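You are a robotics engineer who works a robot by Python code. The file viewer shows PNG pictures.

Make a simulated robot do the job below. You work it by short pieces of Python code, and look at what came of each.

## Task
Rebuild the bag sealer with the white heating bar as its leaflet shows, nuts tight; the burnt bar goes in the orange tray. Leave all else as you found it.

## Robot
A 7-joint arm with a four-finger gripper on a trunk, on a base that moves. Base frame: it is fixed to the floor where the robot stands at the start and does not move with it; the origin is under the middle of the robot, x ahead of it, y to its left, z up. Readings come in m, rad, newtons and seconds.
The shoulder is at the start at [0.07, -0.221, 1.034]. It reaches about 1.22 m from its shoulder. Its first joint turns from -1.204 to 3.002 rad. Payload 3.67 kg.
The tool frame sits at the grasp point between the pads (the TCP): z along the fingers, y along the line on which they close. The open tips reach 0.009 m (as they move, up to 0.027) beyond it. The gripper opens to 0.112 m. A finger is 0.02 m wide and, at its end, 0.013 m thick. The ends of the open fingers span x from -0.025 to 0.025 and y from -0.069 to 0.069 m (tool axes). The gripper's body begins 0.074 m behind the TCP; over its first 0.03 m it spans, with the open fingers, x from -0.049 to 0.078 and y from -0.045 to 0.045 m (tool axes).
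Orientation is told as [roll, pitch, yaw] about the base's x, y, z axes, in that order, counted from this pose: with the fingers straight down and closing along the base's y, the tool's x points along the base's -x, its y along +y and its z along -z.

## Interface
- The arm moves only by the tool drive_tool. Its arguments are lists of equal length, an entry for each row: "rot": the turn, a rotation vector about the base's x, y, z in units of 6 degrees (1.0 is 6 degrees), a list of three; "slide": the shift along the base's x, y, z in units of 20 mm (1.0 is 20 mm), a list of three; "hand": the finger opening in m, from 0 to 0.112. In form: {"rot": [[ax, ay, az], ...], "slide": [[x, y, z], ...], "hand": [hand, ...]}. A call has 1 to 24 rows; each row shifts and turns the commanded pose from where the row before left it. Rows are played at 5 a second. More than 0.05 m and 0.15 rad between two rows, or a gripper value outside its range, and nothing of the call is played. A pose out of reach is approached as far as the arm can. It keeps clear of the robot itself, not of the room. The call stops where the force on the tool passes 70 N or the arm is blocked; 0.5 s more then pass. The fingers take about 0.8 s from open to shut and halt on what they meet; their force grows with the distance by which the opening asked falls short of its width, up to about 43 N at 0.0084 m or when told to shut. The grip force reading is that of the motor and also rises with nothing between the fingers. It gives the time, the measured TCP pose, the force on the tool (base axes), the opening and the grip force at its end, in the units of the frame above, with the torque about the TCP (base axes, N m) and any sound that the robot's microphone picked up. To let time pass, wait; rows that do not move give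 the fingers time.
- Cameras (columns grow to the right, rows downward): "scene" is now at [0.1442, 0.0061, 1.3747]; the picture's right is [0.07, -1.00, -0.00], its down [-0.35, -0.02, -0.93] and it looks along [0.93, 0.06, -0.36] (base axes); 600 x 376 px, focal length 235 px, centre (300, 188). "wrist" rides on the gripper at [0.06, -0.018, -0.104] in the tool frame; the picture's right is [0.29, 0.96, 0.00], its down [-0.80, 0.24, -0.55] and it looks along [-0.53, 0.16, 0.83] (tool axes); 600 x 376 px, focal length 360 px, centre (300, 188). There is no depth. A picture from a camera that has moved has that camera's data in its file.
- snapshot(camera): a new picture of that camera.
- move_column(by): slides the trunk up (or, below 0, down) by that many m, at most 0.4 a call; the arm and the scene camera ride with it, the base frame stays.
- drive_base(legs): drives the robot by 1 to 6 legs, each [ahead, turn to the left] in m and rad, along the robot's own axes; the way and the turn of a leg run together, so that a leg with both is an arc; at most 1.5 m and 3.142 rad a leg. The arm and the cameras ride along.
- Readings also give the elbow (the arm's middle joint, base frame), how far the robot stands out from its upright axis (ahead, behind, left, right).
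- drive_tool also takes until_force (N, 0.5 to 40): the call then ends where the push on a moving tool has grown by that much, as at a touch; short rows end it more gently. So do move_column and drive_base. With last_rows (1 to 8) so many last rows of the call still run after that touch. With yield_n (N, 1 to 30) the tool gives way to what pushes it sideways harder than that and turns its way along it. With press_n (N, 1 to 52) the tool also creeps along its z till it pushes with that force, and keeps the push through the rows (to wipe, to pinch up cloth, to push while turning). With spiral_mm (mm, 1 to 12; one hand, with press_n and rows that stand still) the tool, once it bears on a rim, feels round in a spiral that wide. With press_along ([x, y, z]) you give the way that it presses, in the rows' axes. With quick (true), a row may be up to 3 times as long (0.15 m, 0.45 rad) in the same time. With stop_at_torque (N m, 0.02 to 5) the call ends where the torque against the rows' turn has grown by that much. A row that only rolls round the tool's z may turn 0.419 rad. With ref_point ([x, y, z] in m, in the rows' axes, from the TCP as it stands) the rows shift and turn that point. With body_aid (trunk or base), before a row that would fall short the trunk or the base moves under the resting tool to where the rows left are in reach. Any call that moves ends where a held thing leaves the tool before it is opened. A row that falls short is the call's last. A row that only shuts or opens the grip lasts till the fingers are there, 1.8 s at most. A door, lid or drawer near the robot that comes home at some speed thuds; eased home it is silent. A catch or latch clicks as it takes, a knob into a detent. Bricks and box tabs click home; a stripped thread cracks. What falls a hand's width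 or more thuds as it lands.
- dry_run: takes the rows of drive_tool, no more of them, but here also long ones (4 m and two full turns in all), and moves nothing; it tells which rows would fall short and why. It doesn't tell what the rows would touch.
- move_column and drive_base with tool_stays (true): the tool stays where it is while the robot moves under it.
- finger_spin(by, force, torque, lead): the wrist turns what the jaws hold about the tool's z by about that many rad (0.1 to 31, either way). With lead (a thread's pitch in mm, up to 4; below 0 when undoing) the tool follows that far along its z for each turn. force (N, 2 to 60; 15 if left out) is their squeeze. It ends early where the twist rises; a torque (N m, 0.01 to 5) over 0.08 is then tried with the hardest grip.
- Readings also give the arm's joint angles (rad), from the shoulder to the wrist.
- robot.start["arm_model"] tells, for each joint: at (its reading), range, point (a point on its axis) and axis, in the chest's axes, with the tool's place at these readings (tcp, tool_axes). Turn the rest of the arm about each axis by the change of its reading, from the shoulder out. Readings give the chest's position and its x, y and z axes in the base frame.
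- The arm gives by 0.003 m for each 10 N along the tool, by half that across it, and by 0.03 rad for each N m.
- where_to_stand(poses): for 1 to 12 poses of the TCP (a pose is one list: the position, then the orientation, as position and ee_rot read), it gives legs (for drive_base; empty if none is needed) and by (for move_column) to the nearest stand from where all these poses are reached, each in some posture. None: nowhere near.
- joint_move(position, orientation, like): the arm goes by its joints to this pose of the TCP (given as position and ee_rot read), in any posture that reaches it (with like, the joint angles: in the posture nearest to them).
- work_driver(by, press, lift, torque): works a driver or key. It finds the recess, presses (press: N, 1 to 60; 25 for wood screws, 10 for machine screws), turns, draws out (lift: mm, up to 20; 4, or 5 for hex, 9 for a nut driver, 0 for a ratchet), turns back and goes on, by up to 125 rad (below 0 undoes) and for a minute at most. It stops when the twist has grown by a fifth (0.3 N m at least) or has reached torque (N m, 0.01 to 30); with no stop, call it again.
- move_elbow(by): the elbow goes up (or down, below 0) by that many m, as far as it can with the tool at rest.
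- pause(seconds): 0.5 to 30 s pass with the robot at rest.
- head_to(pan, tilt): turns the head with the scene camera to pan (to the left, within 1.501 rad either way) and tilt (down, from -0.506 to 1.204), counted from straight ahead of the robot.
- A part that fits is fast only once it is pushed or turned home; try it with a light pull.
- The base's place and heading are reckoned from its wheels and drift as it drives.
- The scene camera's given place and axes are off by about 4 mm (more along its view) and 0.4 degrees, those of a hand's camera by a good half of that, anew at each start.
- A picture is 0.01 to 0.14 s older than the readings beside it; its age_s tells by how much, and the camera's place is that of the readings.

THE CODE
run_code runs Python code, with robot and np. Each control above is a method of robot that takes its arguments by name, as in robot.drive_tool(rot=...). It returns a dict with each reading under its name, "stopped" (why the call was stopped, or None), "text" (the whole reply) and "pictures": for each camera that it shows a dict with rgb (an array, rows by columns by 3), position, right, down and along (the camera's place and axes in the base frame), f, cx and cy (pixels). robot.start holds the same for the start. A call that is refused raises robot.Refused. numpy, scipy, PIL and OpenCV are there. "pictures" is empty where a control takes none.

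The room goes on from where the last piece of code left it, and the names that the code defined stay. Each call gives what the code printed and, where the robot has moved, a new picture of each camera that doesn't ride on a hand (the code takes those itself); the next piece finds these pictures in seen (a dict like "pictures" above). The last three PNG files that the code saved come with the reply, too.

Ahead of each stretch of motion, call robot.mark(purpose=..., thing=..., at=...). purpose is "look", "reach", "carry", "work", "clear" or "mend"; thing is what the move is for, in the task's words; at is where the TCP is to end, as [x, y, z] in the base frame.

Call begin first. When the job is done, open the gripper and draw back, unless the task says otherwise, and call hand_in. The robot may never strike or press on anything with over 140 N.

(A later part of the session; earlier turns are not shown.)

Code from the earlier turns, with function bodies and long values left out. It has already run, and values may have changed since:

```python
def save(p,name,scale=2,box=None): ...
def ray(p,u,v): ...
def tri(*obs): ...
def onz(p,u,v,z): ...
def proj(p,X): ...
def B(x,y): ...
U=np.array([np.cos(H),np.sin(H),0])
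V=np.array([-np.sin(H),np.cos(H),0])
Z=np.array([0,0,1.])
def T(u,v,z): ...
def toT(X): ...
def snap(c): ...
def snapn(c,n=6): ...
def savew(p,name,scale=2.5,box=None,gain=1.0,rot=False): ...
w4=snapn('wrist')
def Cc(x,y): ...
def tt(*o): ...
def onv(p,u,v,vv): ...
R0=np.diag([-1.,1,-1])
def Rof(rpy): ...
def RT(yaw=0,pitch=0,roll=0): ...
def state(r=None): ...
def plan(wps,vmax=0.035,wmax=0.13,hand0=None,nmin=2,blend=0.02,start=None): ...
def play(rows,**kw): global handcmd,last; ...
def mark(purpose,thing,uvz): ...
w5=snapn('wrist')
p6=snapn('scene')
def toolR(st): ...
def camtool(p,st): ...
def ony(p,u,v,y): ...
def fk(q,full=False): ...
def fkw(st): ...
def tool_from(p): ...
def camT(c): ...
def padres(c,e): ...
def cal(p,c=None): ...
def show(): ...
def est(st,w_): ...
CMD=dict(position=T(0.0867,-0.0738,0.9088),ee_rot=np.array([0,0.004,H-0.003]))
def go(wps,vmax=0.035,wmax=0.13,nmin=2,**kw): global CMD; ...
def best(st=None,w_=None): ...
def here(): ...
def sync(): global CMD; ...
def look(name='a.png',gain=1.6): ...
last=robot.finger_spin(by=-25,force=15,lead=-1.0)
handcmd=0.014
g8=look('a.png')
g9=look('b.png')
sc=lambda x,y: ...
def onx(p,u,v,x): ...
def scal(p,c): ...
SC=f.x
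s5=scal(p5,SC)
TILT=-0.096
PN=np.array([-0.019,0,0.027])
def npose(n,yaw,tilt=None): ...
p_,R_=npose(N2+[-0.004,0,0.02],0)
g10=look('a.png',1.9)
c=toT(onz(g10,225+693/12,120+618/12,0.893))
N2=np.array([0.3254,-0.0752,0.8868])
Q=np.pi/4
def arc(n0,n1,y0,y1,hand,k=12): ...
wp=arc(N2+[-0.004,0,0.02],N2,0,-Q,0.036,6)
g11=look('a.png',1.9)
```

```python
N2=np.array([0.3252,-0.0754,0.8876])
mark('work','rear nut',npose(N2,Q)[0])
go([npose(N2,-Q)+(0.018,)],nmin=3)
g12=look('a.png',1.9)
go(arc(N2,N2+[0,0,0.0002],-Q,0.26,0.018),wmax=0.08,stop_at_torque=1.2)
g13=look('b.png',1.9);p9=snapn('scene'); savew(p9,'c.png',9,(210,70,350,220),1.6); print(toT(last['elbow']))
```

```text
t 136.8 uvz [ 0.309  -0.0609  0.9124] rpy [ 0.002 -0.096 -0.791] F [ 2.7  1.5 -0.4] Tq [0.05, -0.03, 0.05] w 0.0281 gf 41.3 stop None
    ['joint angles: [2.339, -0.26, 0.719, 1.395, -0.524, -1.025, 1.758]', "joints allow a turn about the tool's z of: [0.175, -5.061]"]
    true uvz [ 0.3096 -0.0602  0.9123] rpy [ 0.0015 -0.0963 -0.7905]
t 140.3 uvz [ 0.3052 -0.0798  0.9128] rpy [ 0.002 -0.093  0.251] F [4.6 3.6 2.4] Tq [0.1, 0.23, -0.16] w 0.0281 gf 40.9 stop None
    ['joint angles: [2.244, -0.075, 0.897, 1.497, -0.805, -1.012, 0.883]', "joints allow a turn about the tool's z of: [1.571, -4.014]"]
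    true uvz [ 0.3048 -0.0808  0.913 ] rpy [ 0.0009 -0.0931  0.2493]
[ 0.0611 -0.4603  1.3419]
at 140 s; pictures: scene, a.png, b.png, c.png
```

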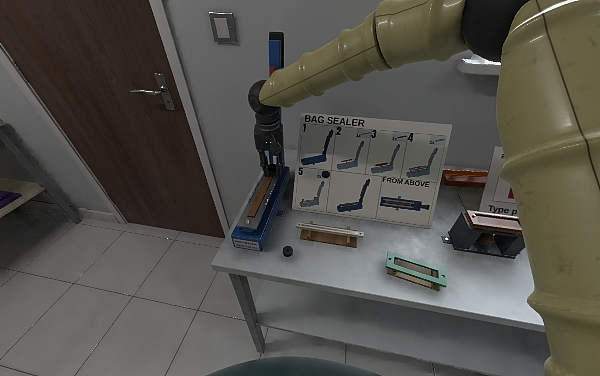

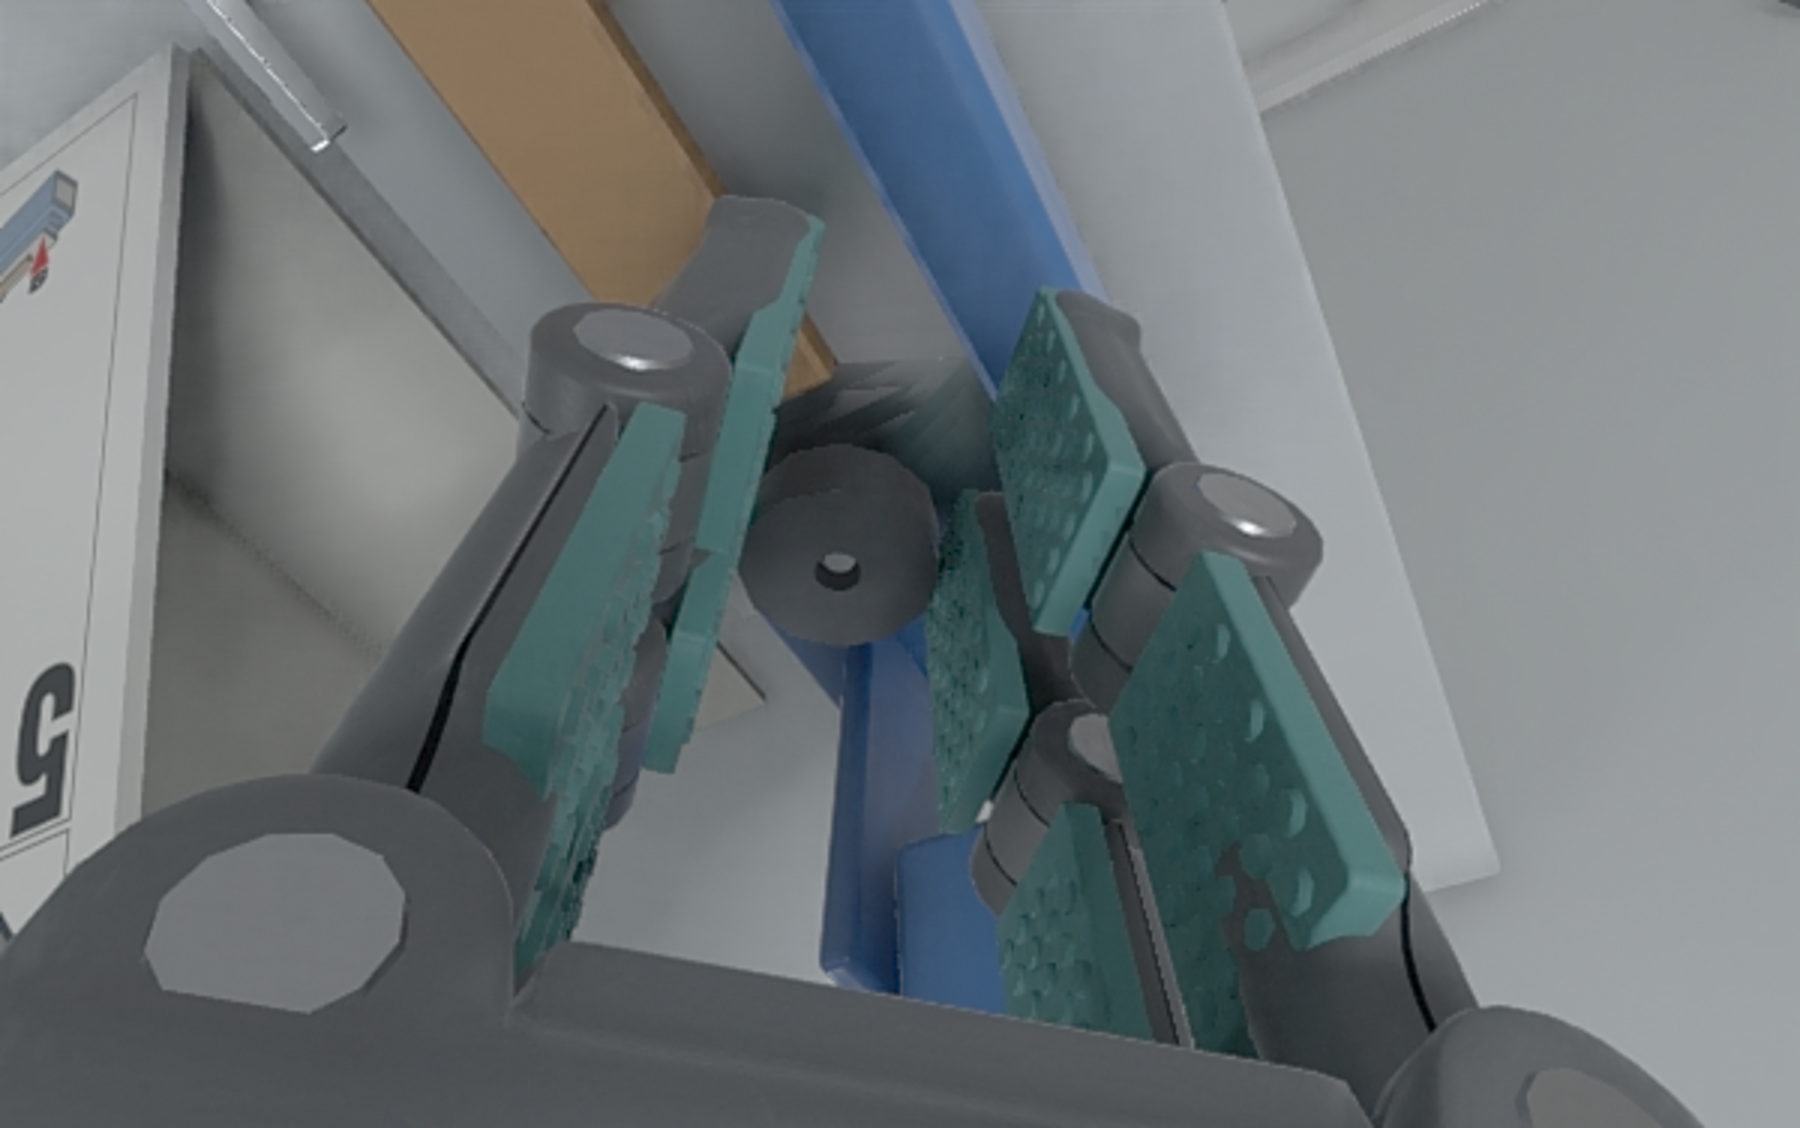

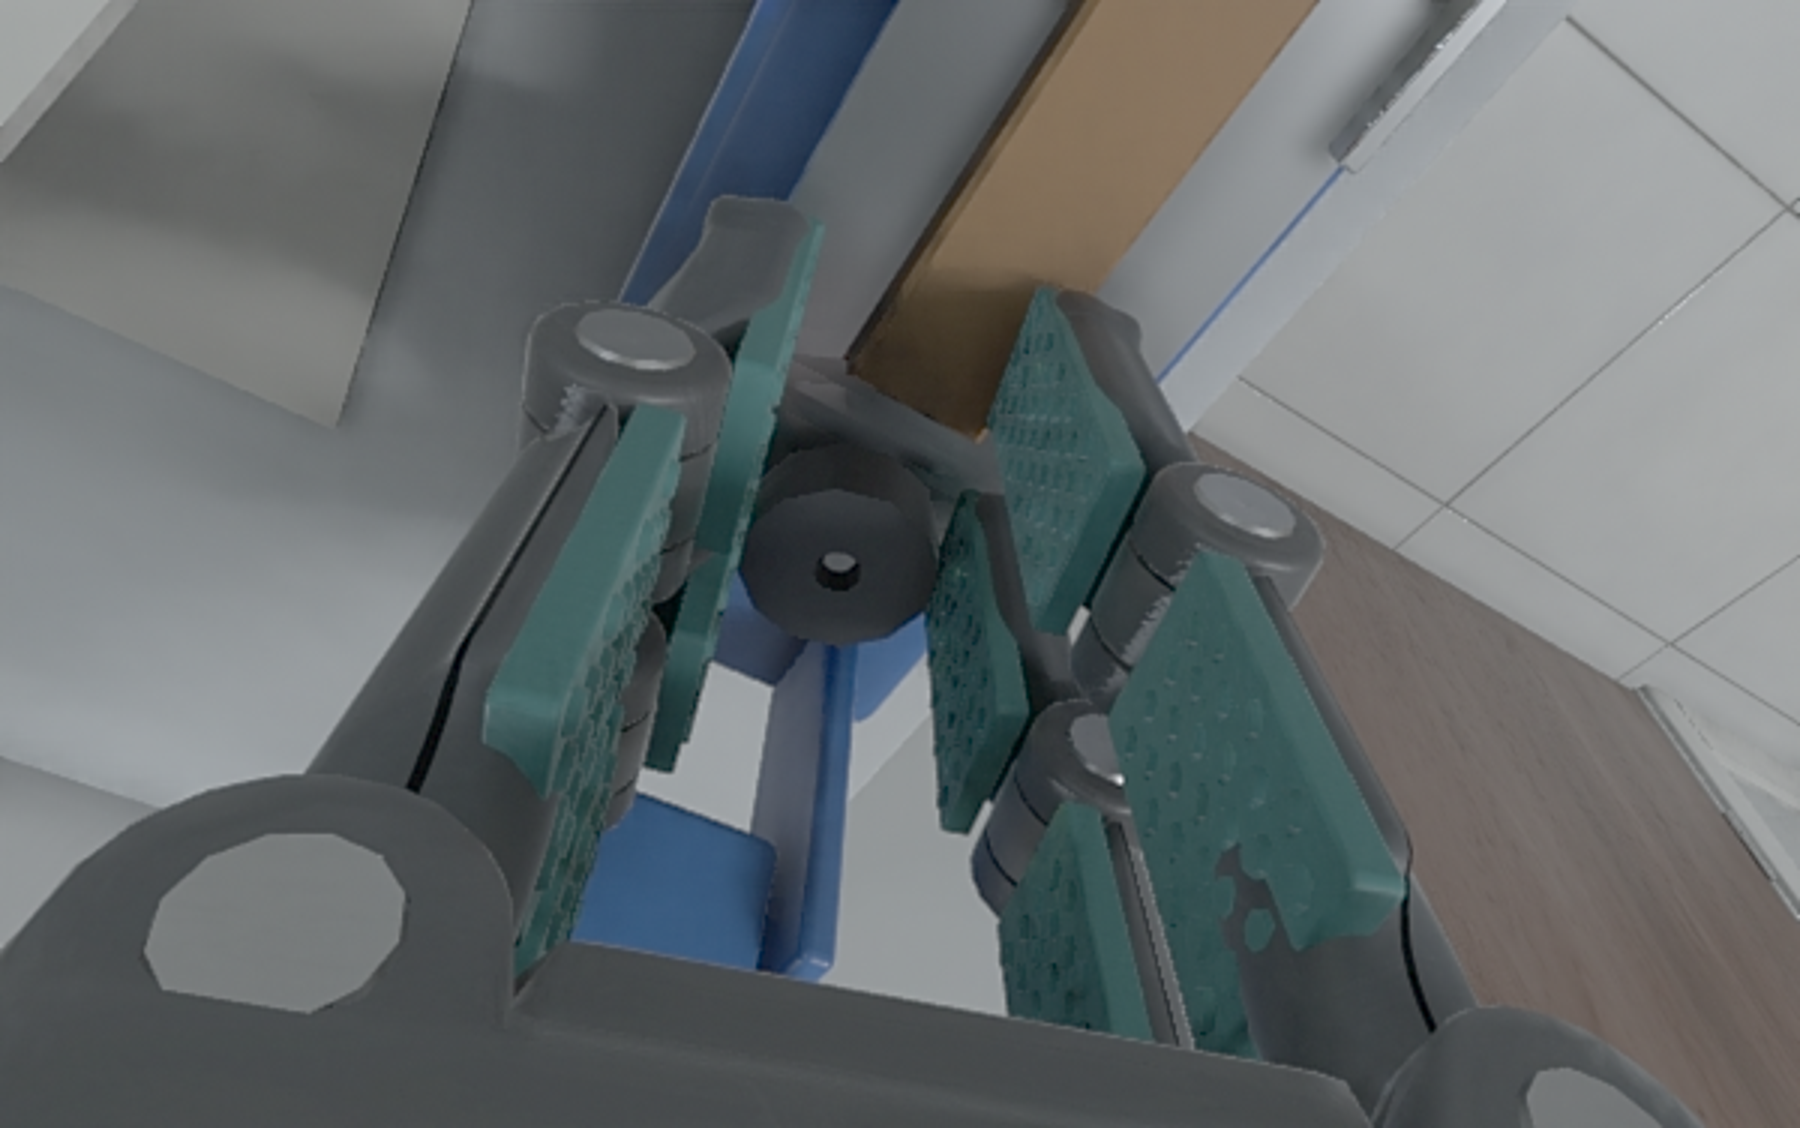

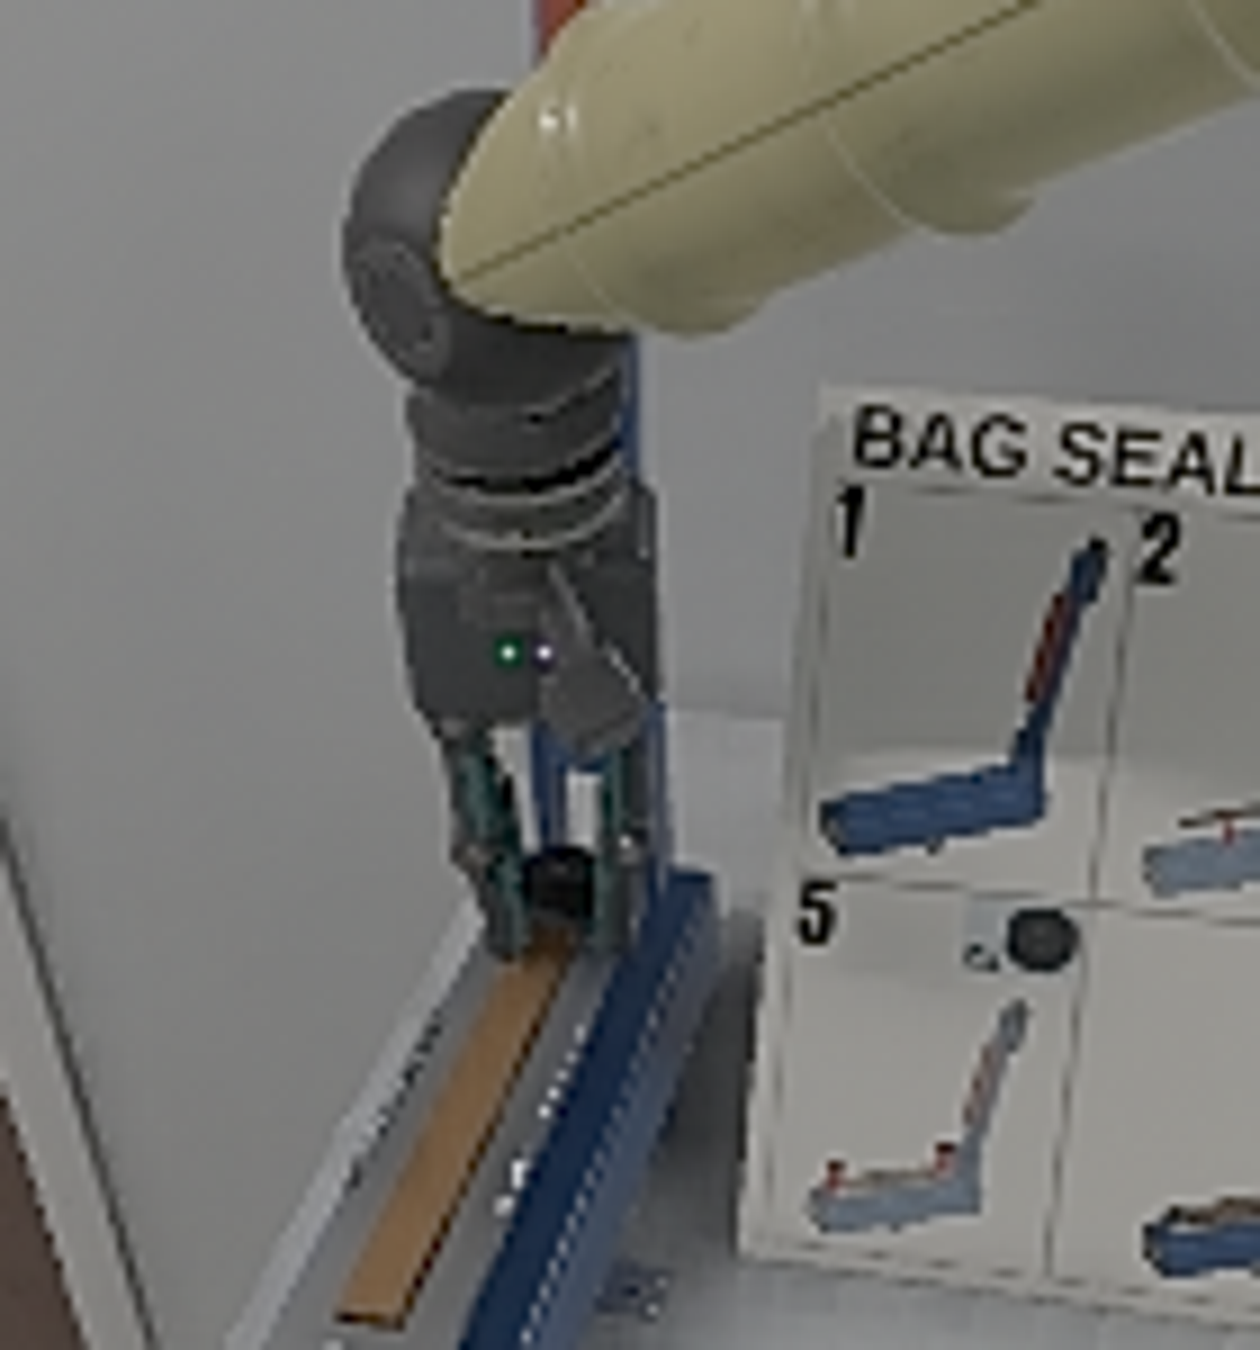

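```python
def intool(p,t_,R_): return dict(p,position=R_.T@(p['position']-t_),right=R_.T@p['right'],down=R_.T@p['down'],along=R_.T@p['along'])
t4,R4=tool_from(w4);t5,R5=tool_from(w5)
hc=tri((intool(scal(p9,SC),g13['t'],g13['R']),210+650/9,70+705/9),(intool(s5,t4,R4),1377/3,290/3),(intool(scal(p6,SC),t5,R5),150+512/6,20+880/6));print(hc)
def plane(p,a,b):
    o,d1=ray(p,*a);_,d2=ray(p,*b);n=np.cross(d1,d2);n/=np.linalg.norm(n);return n,n@o
pl=[plane(g11,(178/3,46/3),(116/3,830/3)),plane(g9,(341/3,0),(18/3,915/3))]
E=np.array([np.linalg.solve([pl[0][0],pl[1][0],Z],[pl[0][1],pl[1][1],z_]) for z_ in np.linspace(0.8,1.08,29)]);print(toT(E[::7]))
for y in (0.52,0.65,Q):
    p_,R_=npose(N2,y);M=R_.as_matrix()@R0;Et=(E-T(*p_))@M
    print(y,np.round(Et[[17,19,21,23,25,27]],3).tolist())
```

```text
(array([ 0.0677, -0.0376, -0.112 ]), array([0.0008, 0.0031, 0.0034]))
[[ 0.2224 -0.1599  0.8   ]
 [ 0.2629 -0.1599  0.87  ]
 [ 0.3033 -0.1598  0.94  ]
 [ 0.3437 -0.1598  1.01  ]
 [ 0.3842 -0.1597  1.08  ]]
0.52 [[0.019, -0.071, -0.059], [0.007, -0.077, -0.078], [-0.005, -0.082, -0.097], [-0.017, -0.088, -0.116], [-0.029, -0.094, -0.135], [-0.041, -0.1, -0.154]]
0.65 [[0.028, -0.064, -0.06], [0.016, -0.071, -0.079], [0.005, -0.078, -0.098], [-0.006, -0.085, -0.117], [-0.017, -0.092, -0.136], [-0.028, -0.099, -0.155]]
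0.7853981633974483 [[0.036, -0.056, -0.061], [0.026, -0.065, -0.08], [0.016, -0.073, -0.099], [0.006, -0.081, -0.118], [-0.005, -0.089, -0.138], [-0.015, -0.097, -0.157]]
at 140 s; pictures: none, as the robot has not moved
```

```python
import io,contextlib
def quiet(fn,*a,**k):
    with contextlib.redirect_stdout(io.StringIO()): r_=fn(*a,**k)
    return r_
def brief(tag=''):
    f=np.array(last['force']);print(tag,last['time'],'F',np.round([f@U,f@V,f[2]],1),'Tq',last['ft_torque'],'w',last['grip_width'],last['gripper_force'],'elb',toT(last['elbow']),last['stopped'],[l for l in last['text'].split('\n') if 'sound' in l or 'heard' in l])
def grip(h,n=1):
    global last,handcmd
    last=robot.drive_tool(rot=[[0,0,0]]*n,slide=[[0,0,0]]*n,hand=[h]*n);handcmd=h;return last
def ok(fmax=14): return last['stopped'] is None and np.linalg.norm(last['force'])<fmax and last['elbow'][2]>1.2
N2=np.array([0.3257,-0.0750,0.8881])
quiet(go,arc(N2-[0,0,0.0001],N2,0.26,Q,0.018),wmax=0.1);brief('turn')
strokes=1
def undo_stroke(y1=Q):
    global N2,strokes
    grip(0.035)
    quiet(go,arc(N2,N2,Q,-Q,0.035),wmax=0.14)
    if not ok(5): brief('back!');return False
    grip(0.024)
    n1=N2+[0,0,0.001*(y1+Q)/2/np.pi]
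    quiet(go,arc(N2,n1,-Q,y1,0.024),wmax=0.14);N2=n1;strokes+=1;brief(strokes)
    return ok()
if ok():
    for i in range(3):
        if not undo_stroke(): break
g14=look('b.png',1.9)
```

```text
turn 142.1 F [-0.8  6.3  0.3] Tq [0.07, -0.08, 0.04] w 0.0281 41.0 elb [ 0.0878 -0.5004  1.3108] None []
2 150.4 F [-2.8  1.9  2.3] Tq [-0.02, 0.01, 0.1] w 0.028 16.8 elb [ 0.0839 -0.5021  1.3139] None []
3 158.4 F [-3.1  1.1  3. ] Tq [0.0, -0.03, 0.05] w 0.0279 16.2 elb [ 0.0817 -0.4998  1.3144] None []
4 165.7 F [-3.9 -2.   0.1] Tq [0.0, 0.03, -0.04] w 0.0281 16.5 elb [ 0.0859 -0.5033  1.3131] None []
at 166 s; pictures: scene, b.png
```

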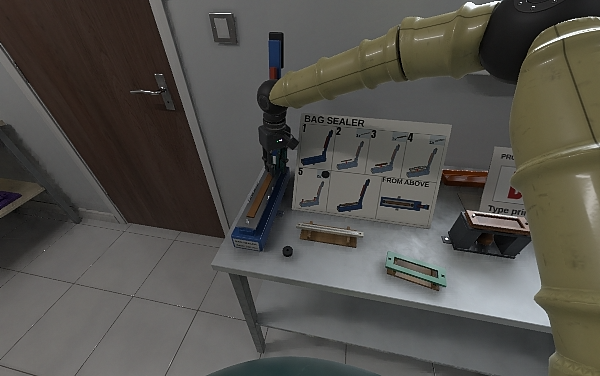

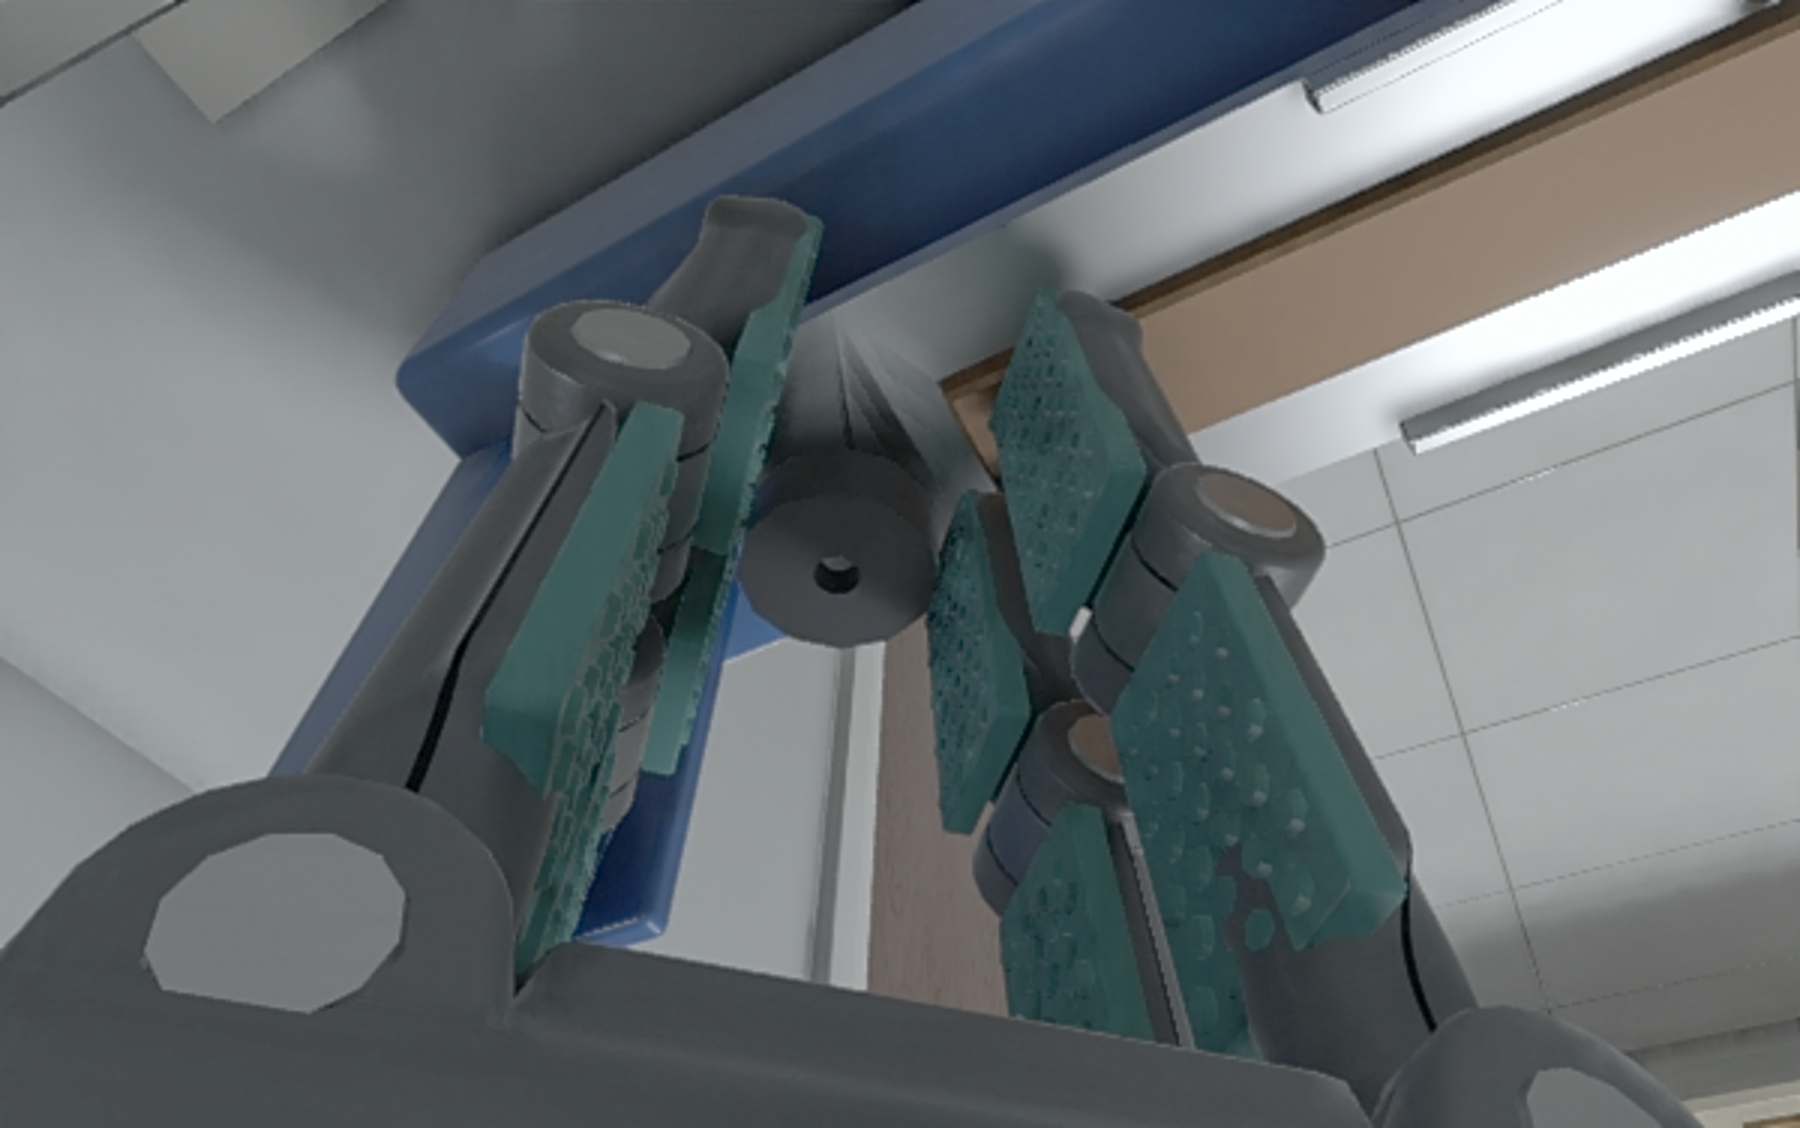

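```python
def undo_stroke(y1=Q,h=0.024):
    global N2,strokes
    grip(0.035)
    n0=N2-[0,0,0.0001]
    quiet(go,arc(N2,n0,Q,-Q,0.035),wmax=0.14);N2=n0
    if not ok(5): brief('back!');return False
    grip(h)
    n1=N2+[0,0,0.001*(y1+Q)/2/np.pi]
    quiet(go,arc(N2,n1,-Q,y1,h),wmax=0.14);N2=n1;strokes+=1;brief(strokes)
    return ok()
good=True
while good and strokes<19: good=undo_stroke()
if good: good=undo_stroke(0,0.020)
g15=look('a.png',1.9);print(N2)
if good:
    mark('carry','rear nut',npose((0.065,-0.265,0.811),Q)[0])
    go([npose(N2+[0,0,0.006],0)+(0.020,)],vmax=0.0015,until_force=7)
    g16=look('b.png',1.9)
```

```text
5 173.7 F [-2.2  0.1  2.3] Tq [0.09, -0.02, 0.04] w 0.0281 16.2 elb [ 0.0847 -0.4992  1.309 ] None []
6 181.8 F [-2.2  2.   3.5] Tq [0.04, 0.02, 0.01] w 0.0282 16.5 elb [ 0.0833 -0.5014  1.3173] None []
7 189.5 F [0.7 1.5 2.4] Tq [0.05, -0.07, 0.0] w 0.0279 16.3 elb [ 0.0877 -0.5014  1.3093] None []
8 197.2 F [-2.6  2.   2.6] Tq [0.12, -0.01, 0.03] w 0.028 16.6 elb [ 0.0861 -0.4993  1.3078] None []
9 205.2 F [-1.4  1.8  2. ] Tq [0.01, 0.01, 0.05] w 0.0281 17.4 elb [ 0.0867 -0.5007  1.3123] None []
10 213.2 F [-3.5  2.1  2.6] Tq [0.18, 0.03, 0.05] w 0.0283 16.8 elb [ 0.0857 -0.5023  1.3101] None []
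11 221.3 F [-3.7  1.5  1.6] Tq [0.19, 0.06, 0.04] w 0.028 16.8 elb [ 0.0872 -0.4996  1.3125] None []
12 229.6 F [-3.4  2.1  0.3] Tq [0.13, 0.06, 0.0] w 0.0278 16.2 elb [ 0.0867 -0.497   1.3121] None []
13 237.6 F [-1.   0.5  3.1] Tq [0.04, -0.02, -0.02] w 0.028 17.1 elb [ 0.0849 -0.5014  1.3112] None []
14 245.5 F [-1.4  4.3  2.5] Tq [0.05, -0.06, 0.04] w 0.0278 16.6 elb [ 0.0877 -0.5056  1.3097] None []
15 253.3 F [-2.9  1.3  0.5] Tq [0.15, 0.04, 0.02] w 0.0279 16.8 elb [ 0.0828 -0.5007  1.3123] None []
16 261.1 F [-2.8  1.8  2.4] Tq [0.08, 0.05, 0.02] w 0.0279 16.8 elb [ 0.0848 -0.5011  1.3126] None []
17 269.0 F [-1.2  1.5  0.1] Tq [0.1, -0.01, 0.05] w 0.0279 16.6 elb [ 0.0838 -0.5042  1.3103] None []
18 277.1 F [-0.2  0.8  1. ] Tq [0.03, 0.0, -0.02] w 0.028 16.7 elb [ 0.0855 -0.5011  1.3119] None []
19 284.9 F [0.8 2.4 1.8] Tq [0.07, -0.07, 0.01] w 0.0279 16.1 elb [ 0.0878 -0.5017  1.3067] None []
20 291.5 F [-1.6  2.3  3. ] Tq [0.05, -0.01, 0.01] w 0.0278 34.2 elb [ 0.0534 -0.4421  1.3496] None []
[ 0.3257 -0.075   0.8911]
t 293.1 uvz [ 0.3042 -0.0753  0.9179] rpy [ 0.002 -0.097 -0.007] F [-1.8  0.7  0. ] Tq [0.04, 0.01, 0.05] w 0.0278 gf 33.5 stop None
    ['joint angles: [2.276, -0.115, 0.86, 1.482, -0.75, -1.007, 1.114]', "joints allow a turn about the tool's z of: [1.222, -4.363]"]
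    true uvz [ 0.3037 -0.0752  0.9186] rpy [ 0.0024 -0.0963 -0.0072]
at 293 s; pictures: scene, a.png, b.png
```

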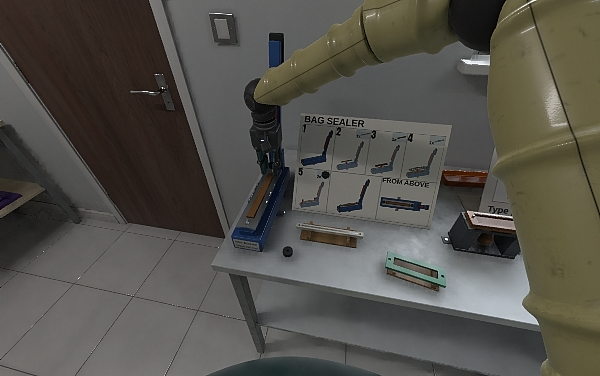

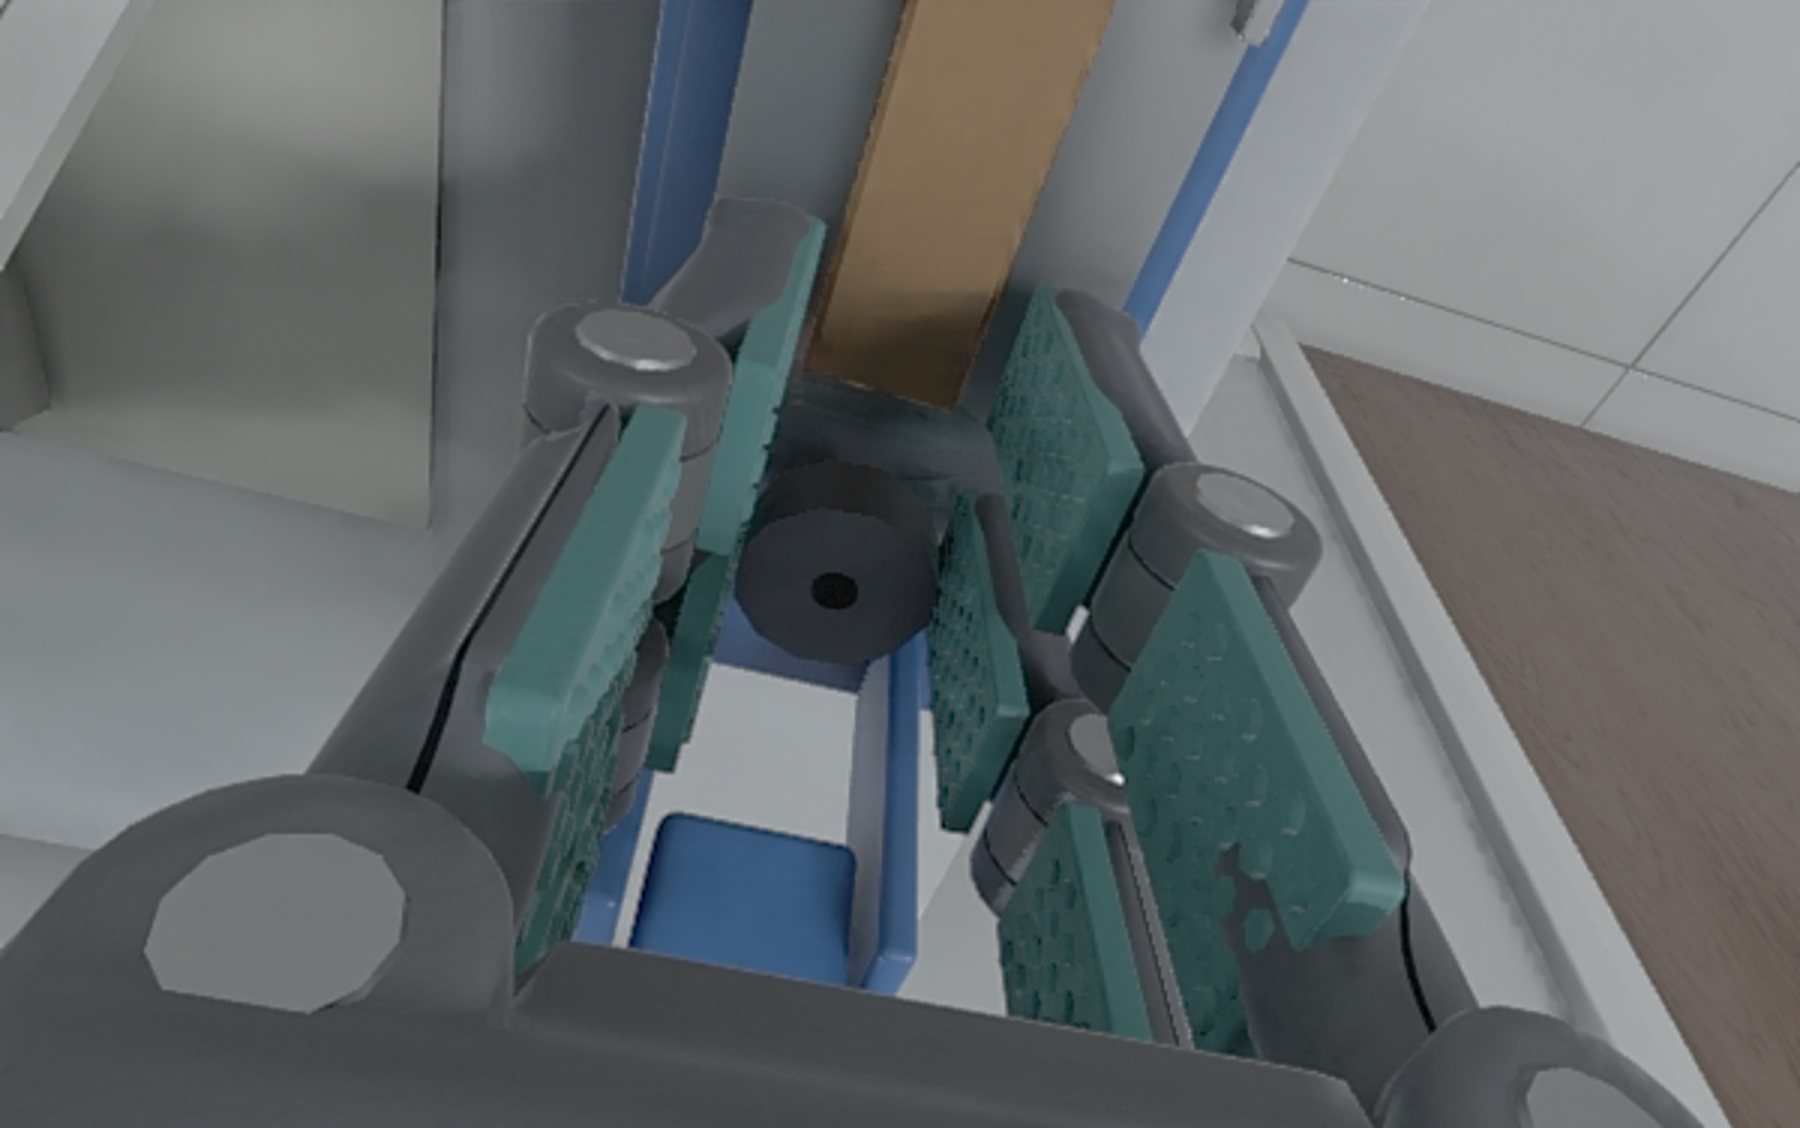

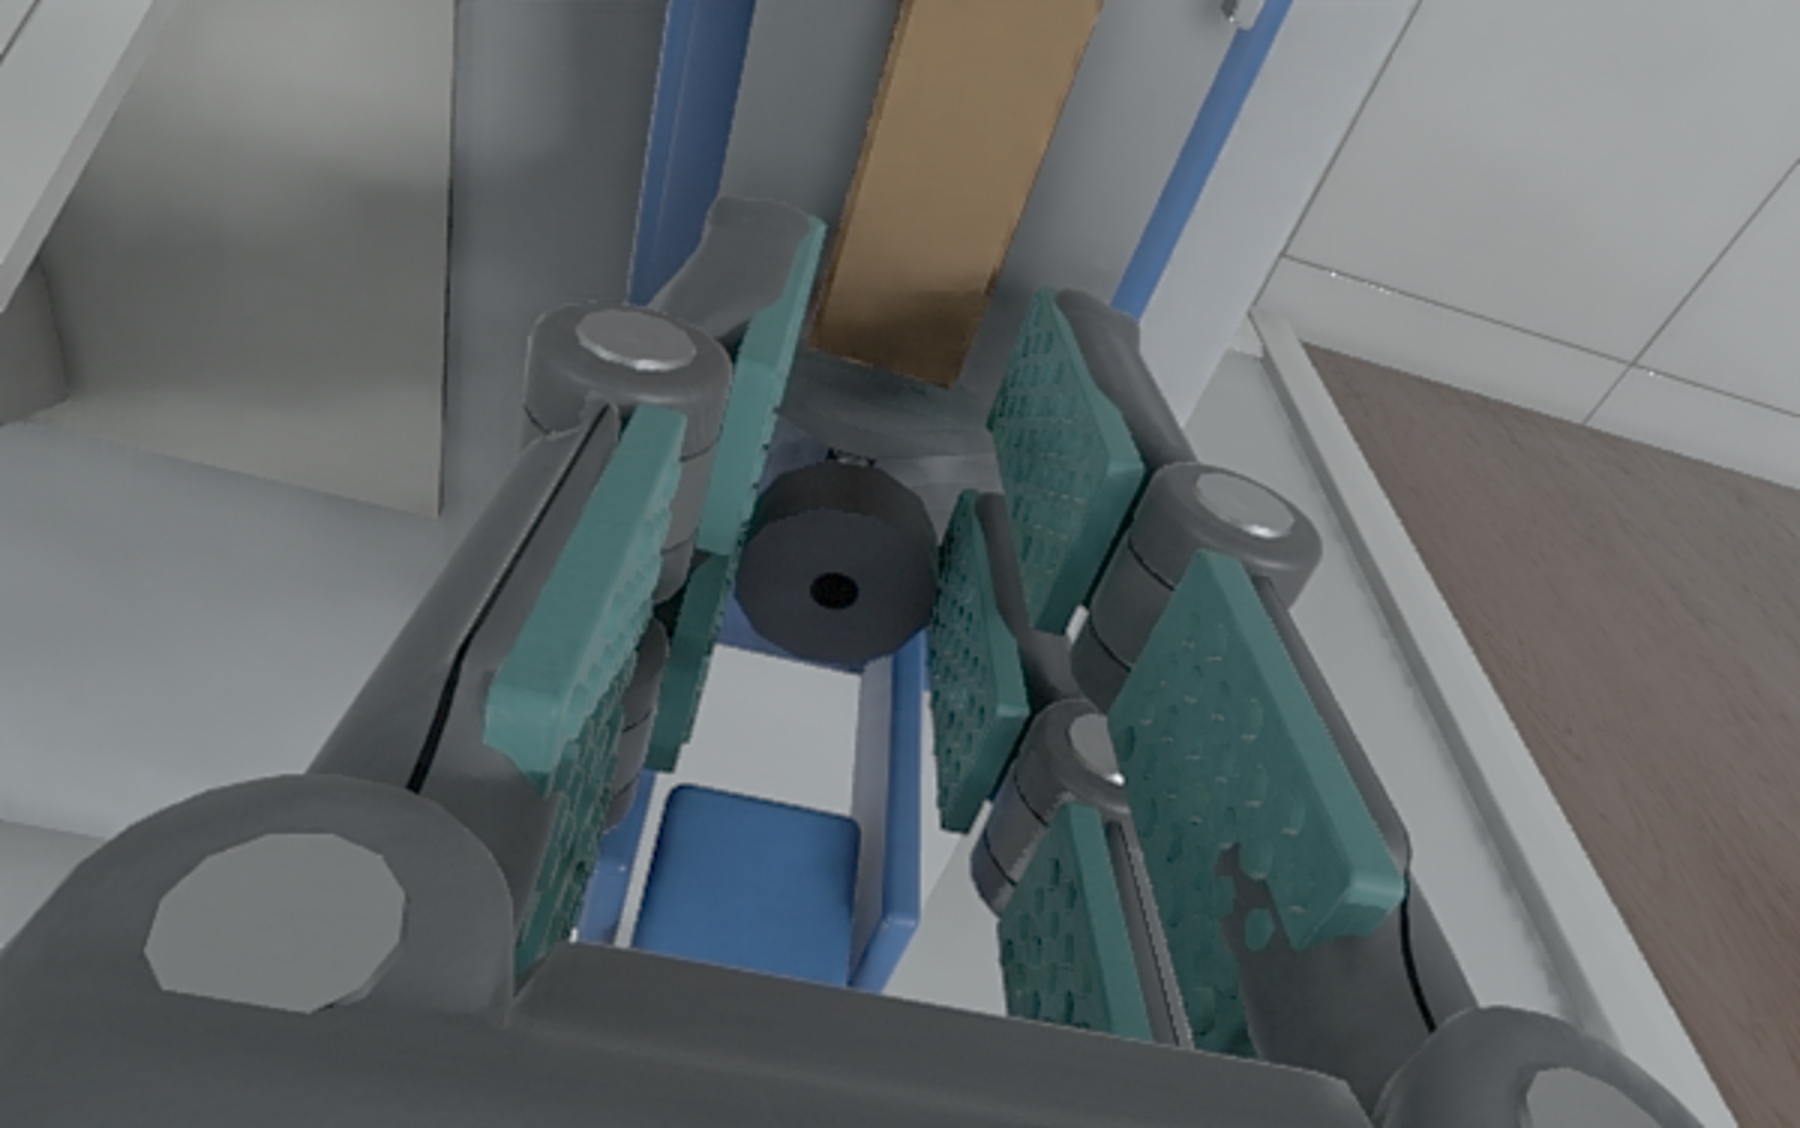

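```python
NUT2=np.array([0.072,-0.275,0.811])
go([npose(N2+[0,0,0.022],0)+(0.020,)],vmax=0.008)
go([npose((0.29,-0.078,0.94),0)+(None,),npose((0.17,-0.14,0.94),0)+(None,),npose((0.085,-0.25,0.90),0)+(None,),npose(NUT2+[0,0,0.04],0)+(None,),npose(NUT2+[0,0,0.012],0)+(None,)])
g17=look('a.png')
go([npose(NUT2+[0,0,-0.005],0)+(None,)],vmax=0.002,until_force=3)
g18=look('b.png'); NUT2pose=(tuple(toT(g18['t'])),RT(0,TILT))
```

```text
t 294.4 uvz [ 0.3043 -0.0747  0.9338] rpy [ 0.002 -0.097 -0.007] F [0.4 0.2 0.7] Tq [0.01, 0.02, 0.0] w 0.0278 gf 33.4 stop None
    ['joint angles: [2.292, -0.112, 0.867, 1.475, -0.738, -1.028, 1.103]', "joints allow a turn about the tool's z of: [1.222, -4.363]"]
    true uvz [ 0.304  -0.0754  0.9342] rpy [ 0.0011 -0.0966 -0.0062]
t 297.7 uvz [ 0.0496 -0.2764  0.8452] rpy [ 0.002 -0.097 -0.008] F [-0.3  0.7 -0.5] Tq [-0.03, -0.01, 0.01] w 0.0278 gf 34.0 stop None
    ['joint angles: [2.601, 0.037, 0.693, 2.339, -0.977, -0.506, 1.487]', "joints allow a turn about the tool's z of: [2.269, -4.712]"]
    true uvz [ 0.0495 -0.2757  0.8457] rpy [ 0.0018 -0.097  -0.0081]
t 300.2 uvz [ 0.0506 -0.2753  0.8317] rpy [ 0.002 -0.097 -0.008] F [-0.9  0.9  0.4] Tq [-0.01, -0.03, -0.01] w 0.0278 gf 34.0 stop stopped in row 10: the force on the tool changed by as much as was asked; the commanded pose now lies on the row's line, as far along as the tool got
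    ['joint angles: [2.59, 0.003, 0.674, 2.339, -0.993, -0.468, 1.504]', "joints allow a turn about the tool's z of: [1.92, -4.712]", "stopped in row 10: the force on the tool changed by as much as was asked; the commanded pose now lies on the row's line, as far along as the tool got"]
    true uvz [ 0.0501 -0.2749  0.8315] rpy [ 0.0011 -0.0973 -0.007 ]
at 300 s; pictures: scene, a.png, b.png
```

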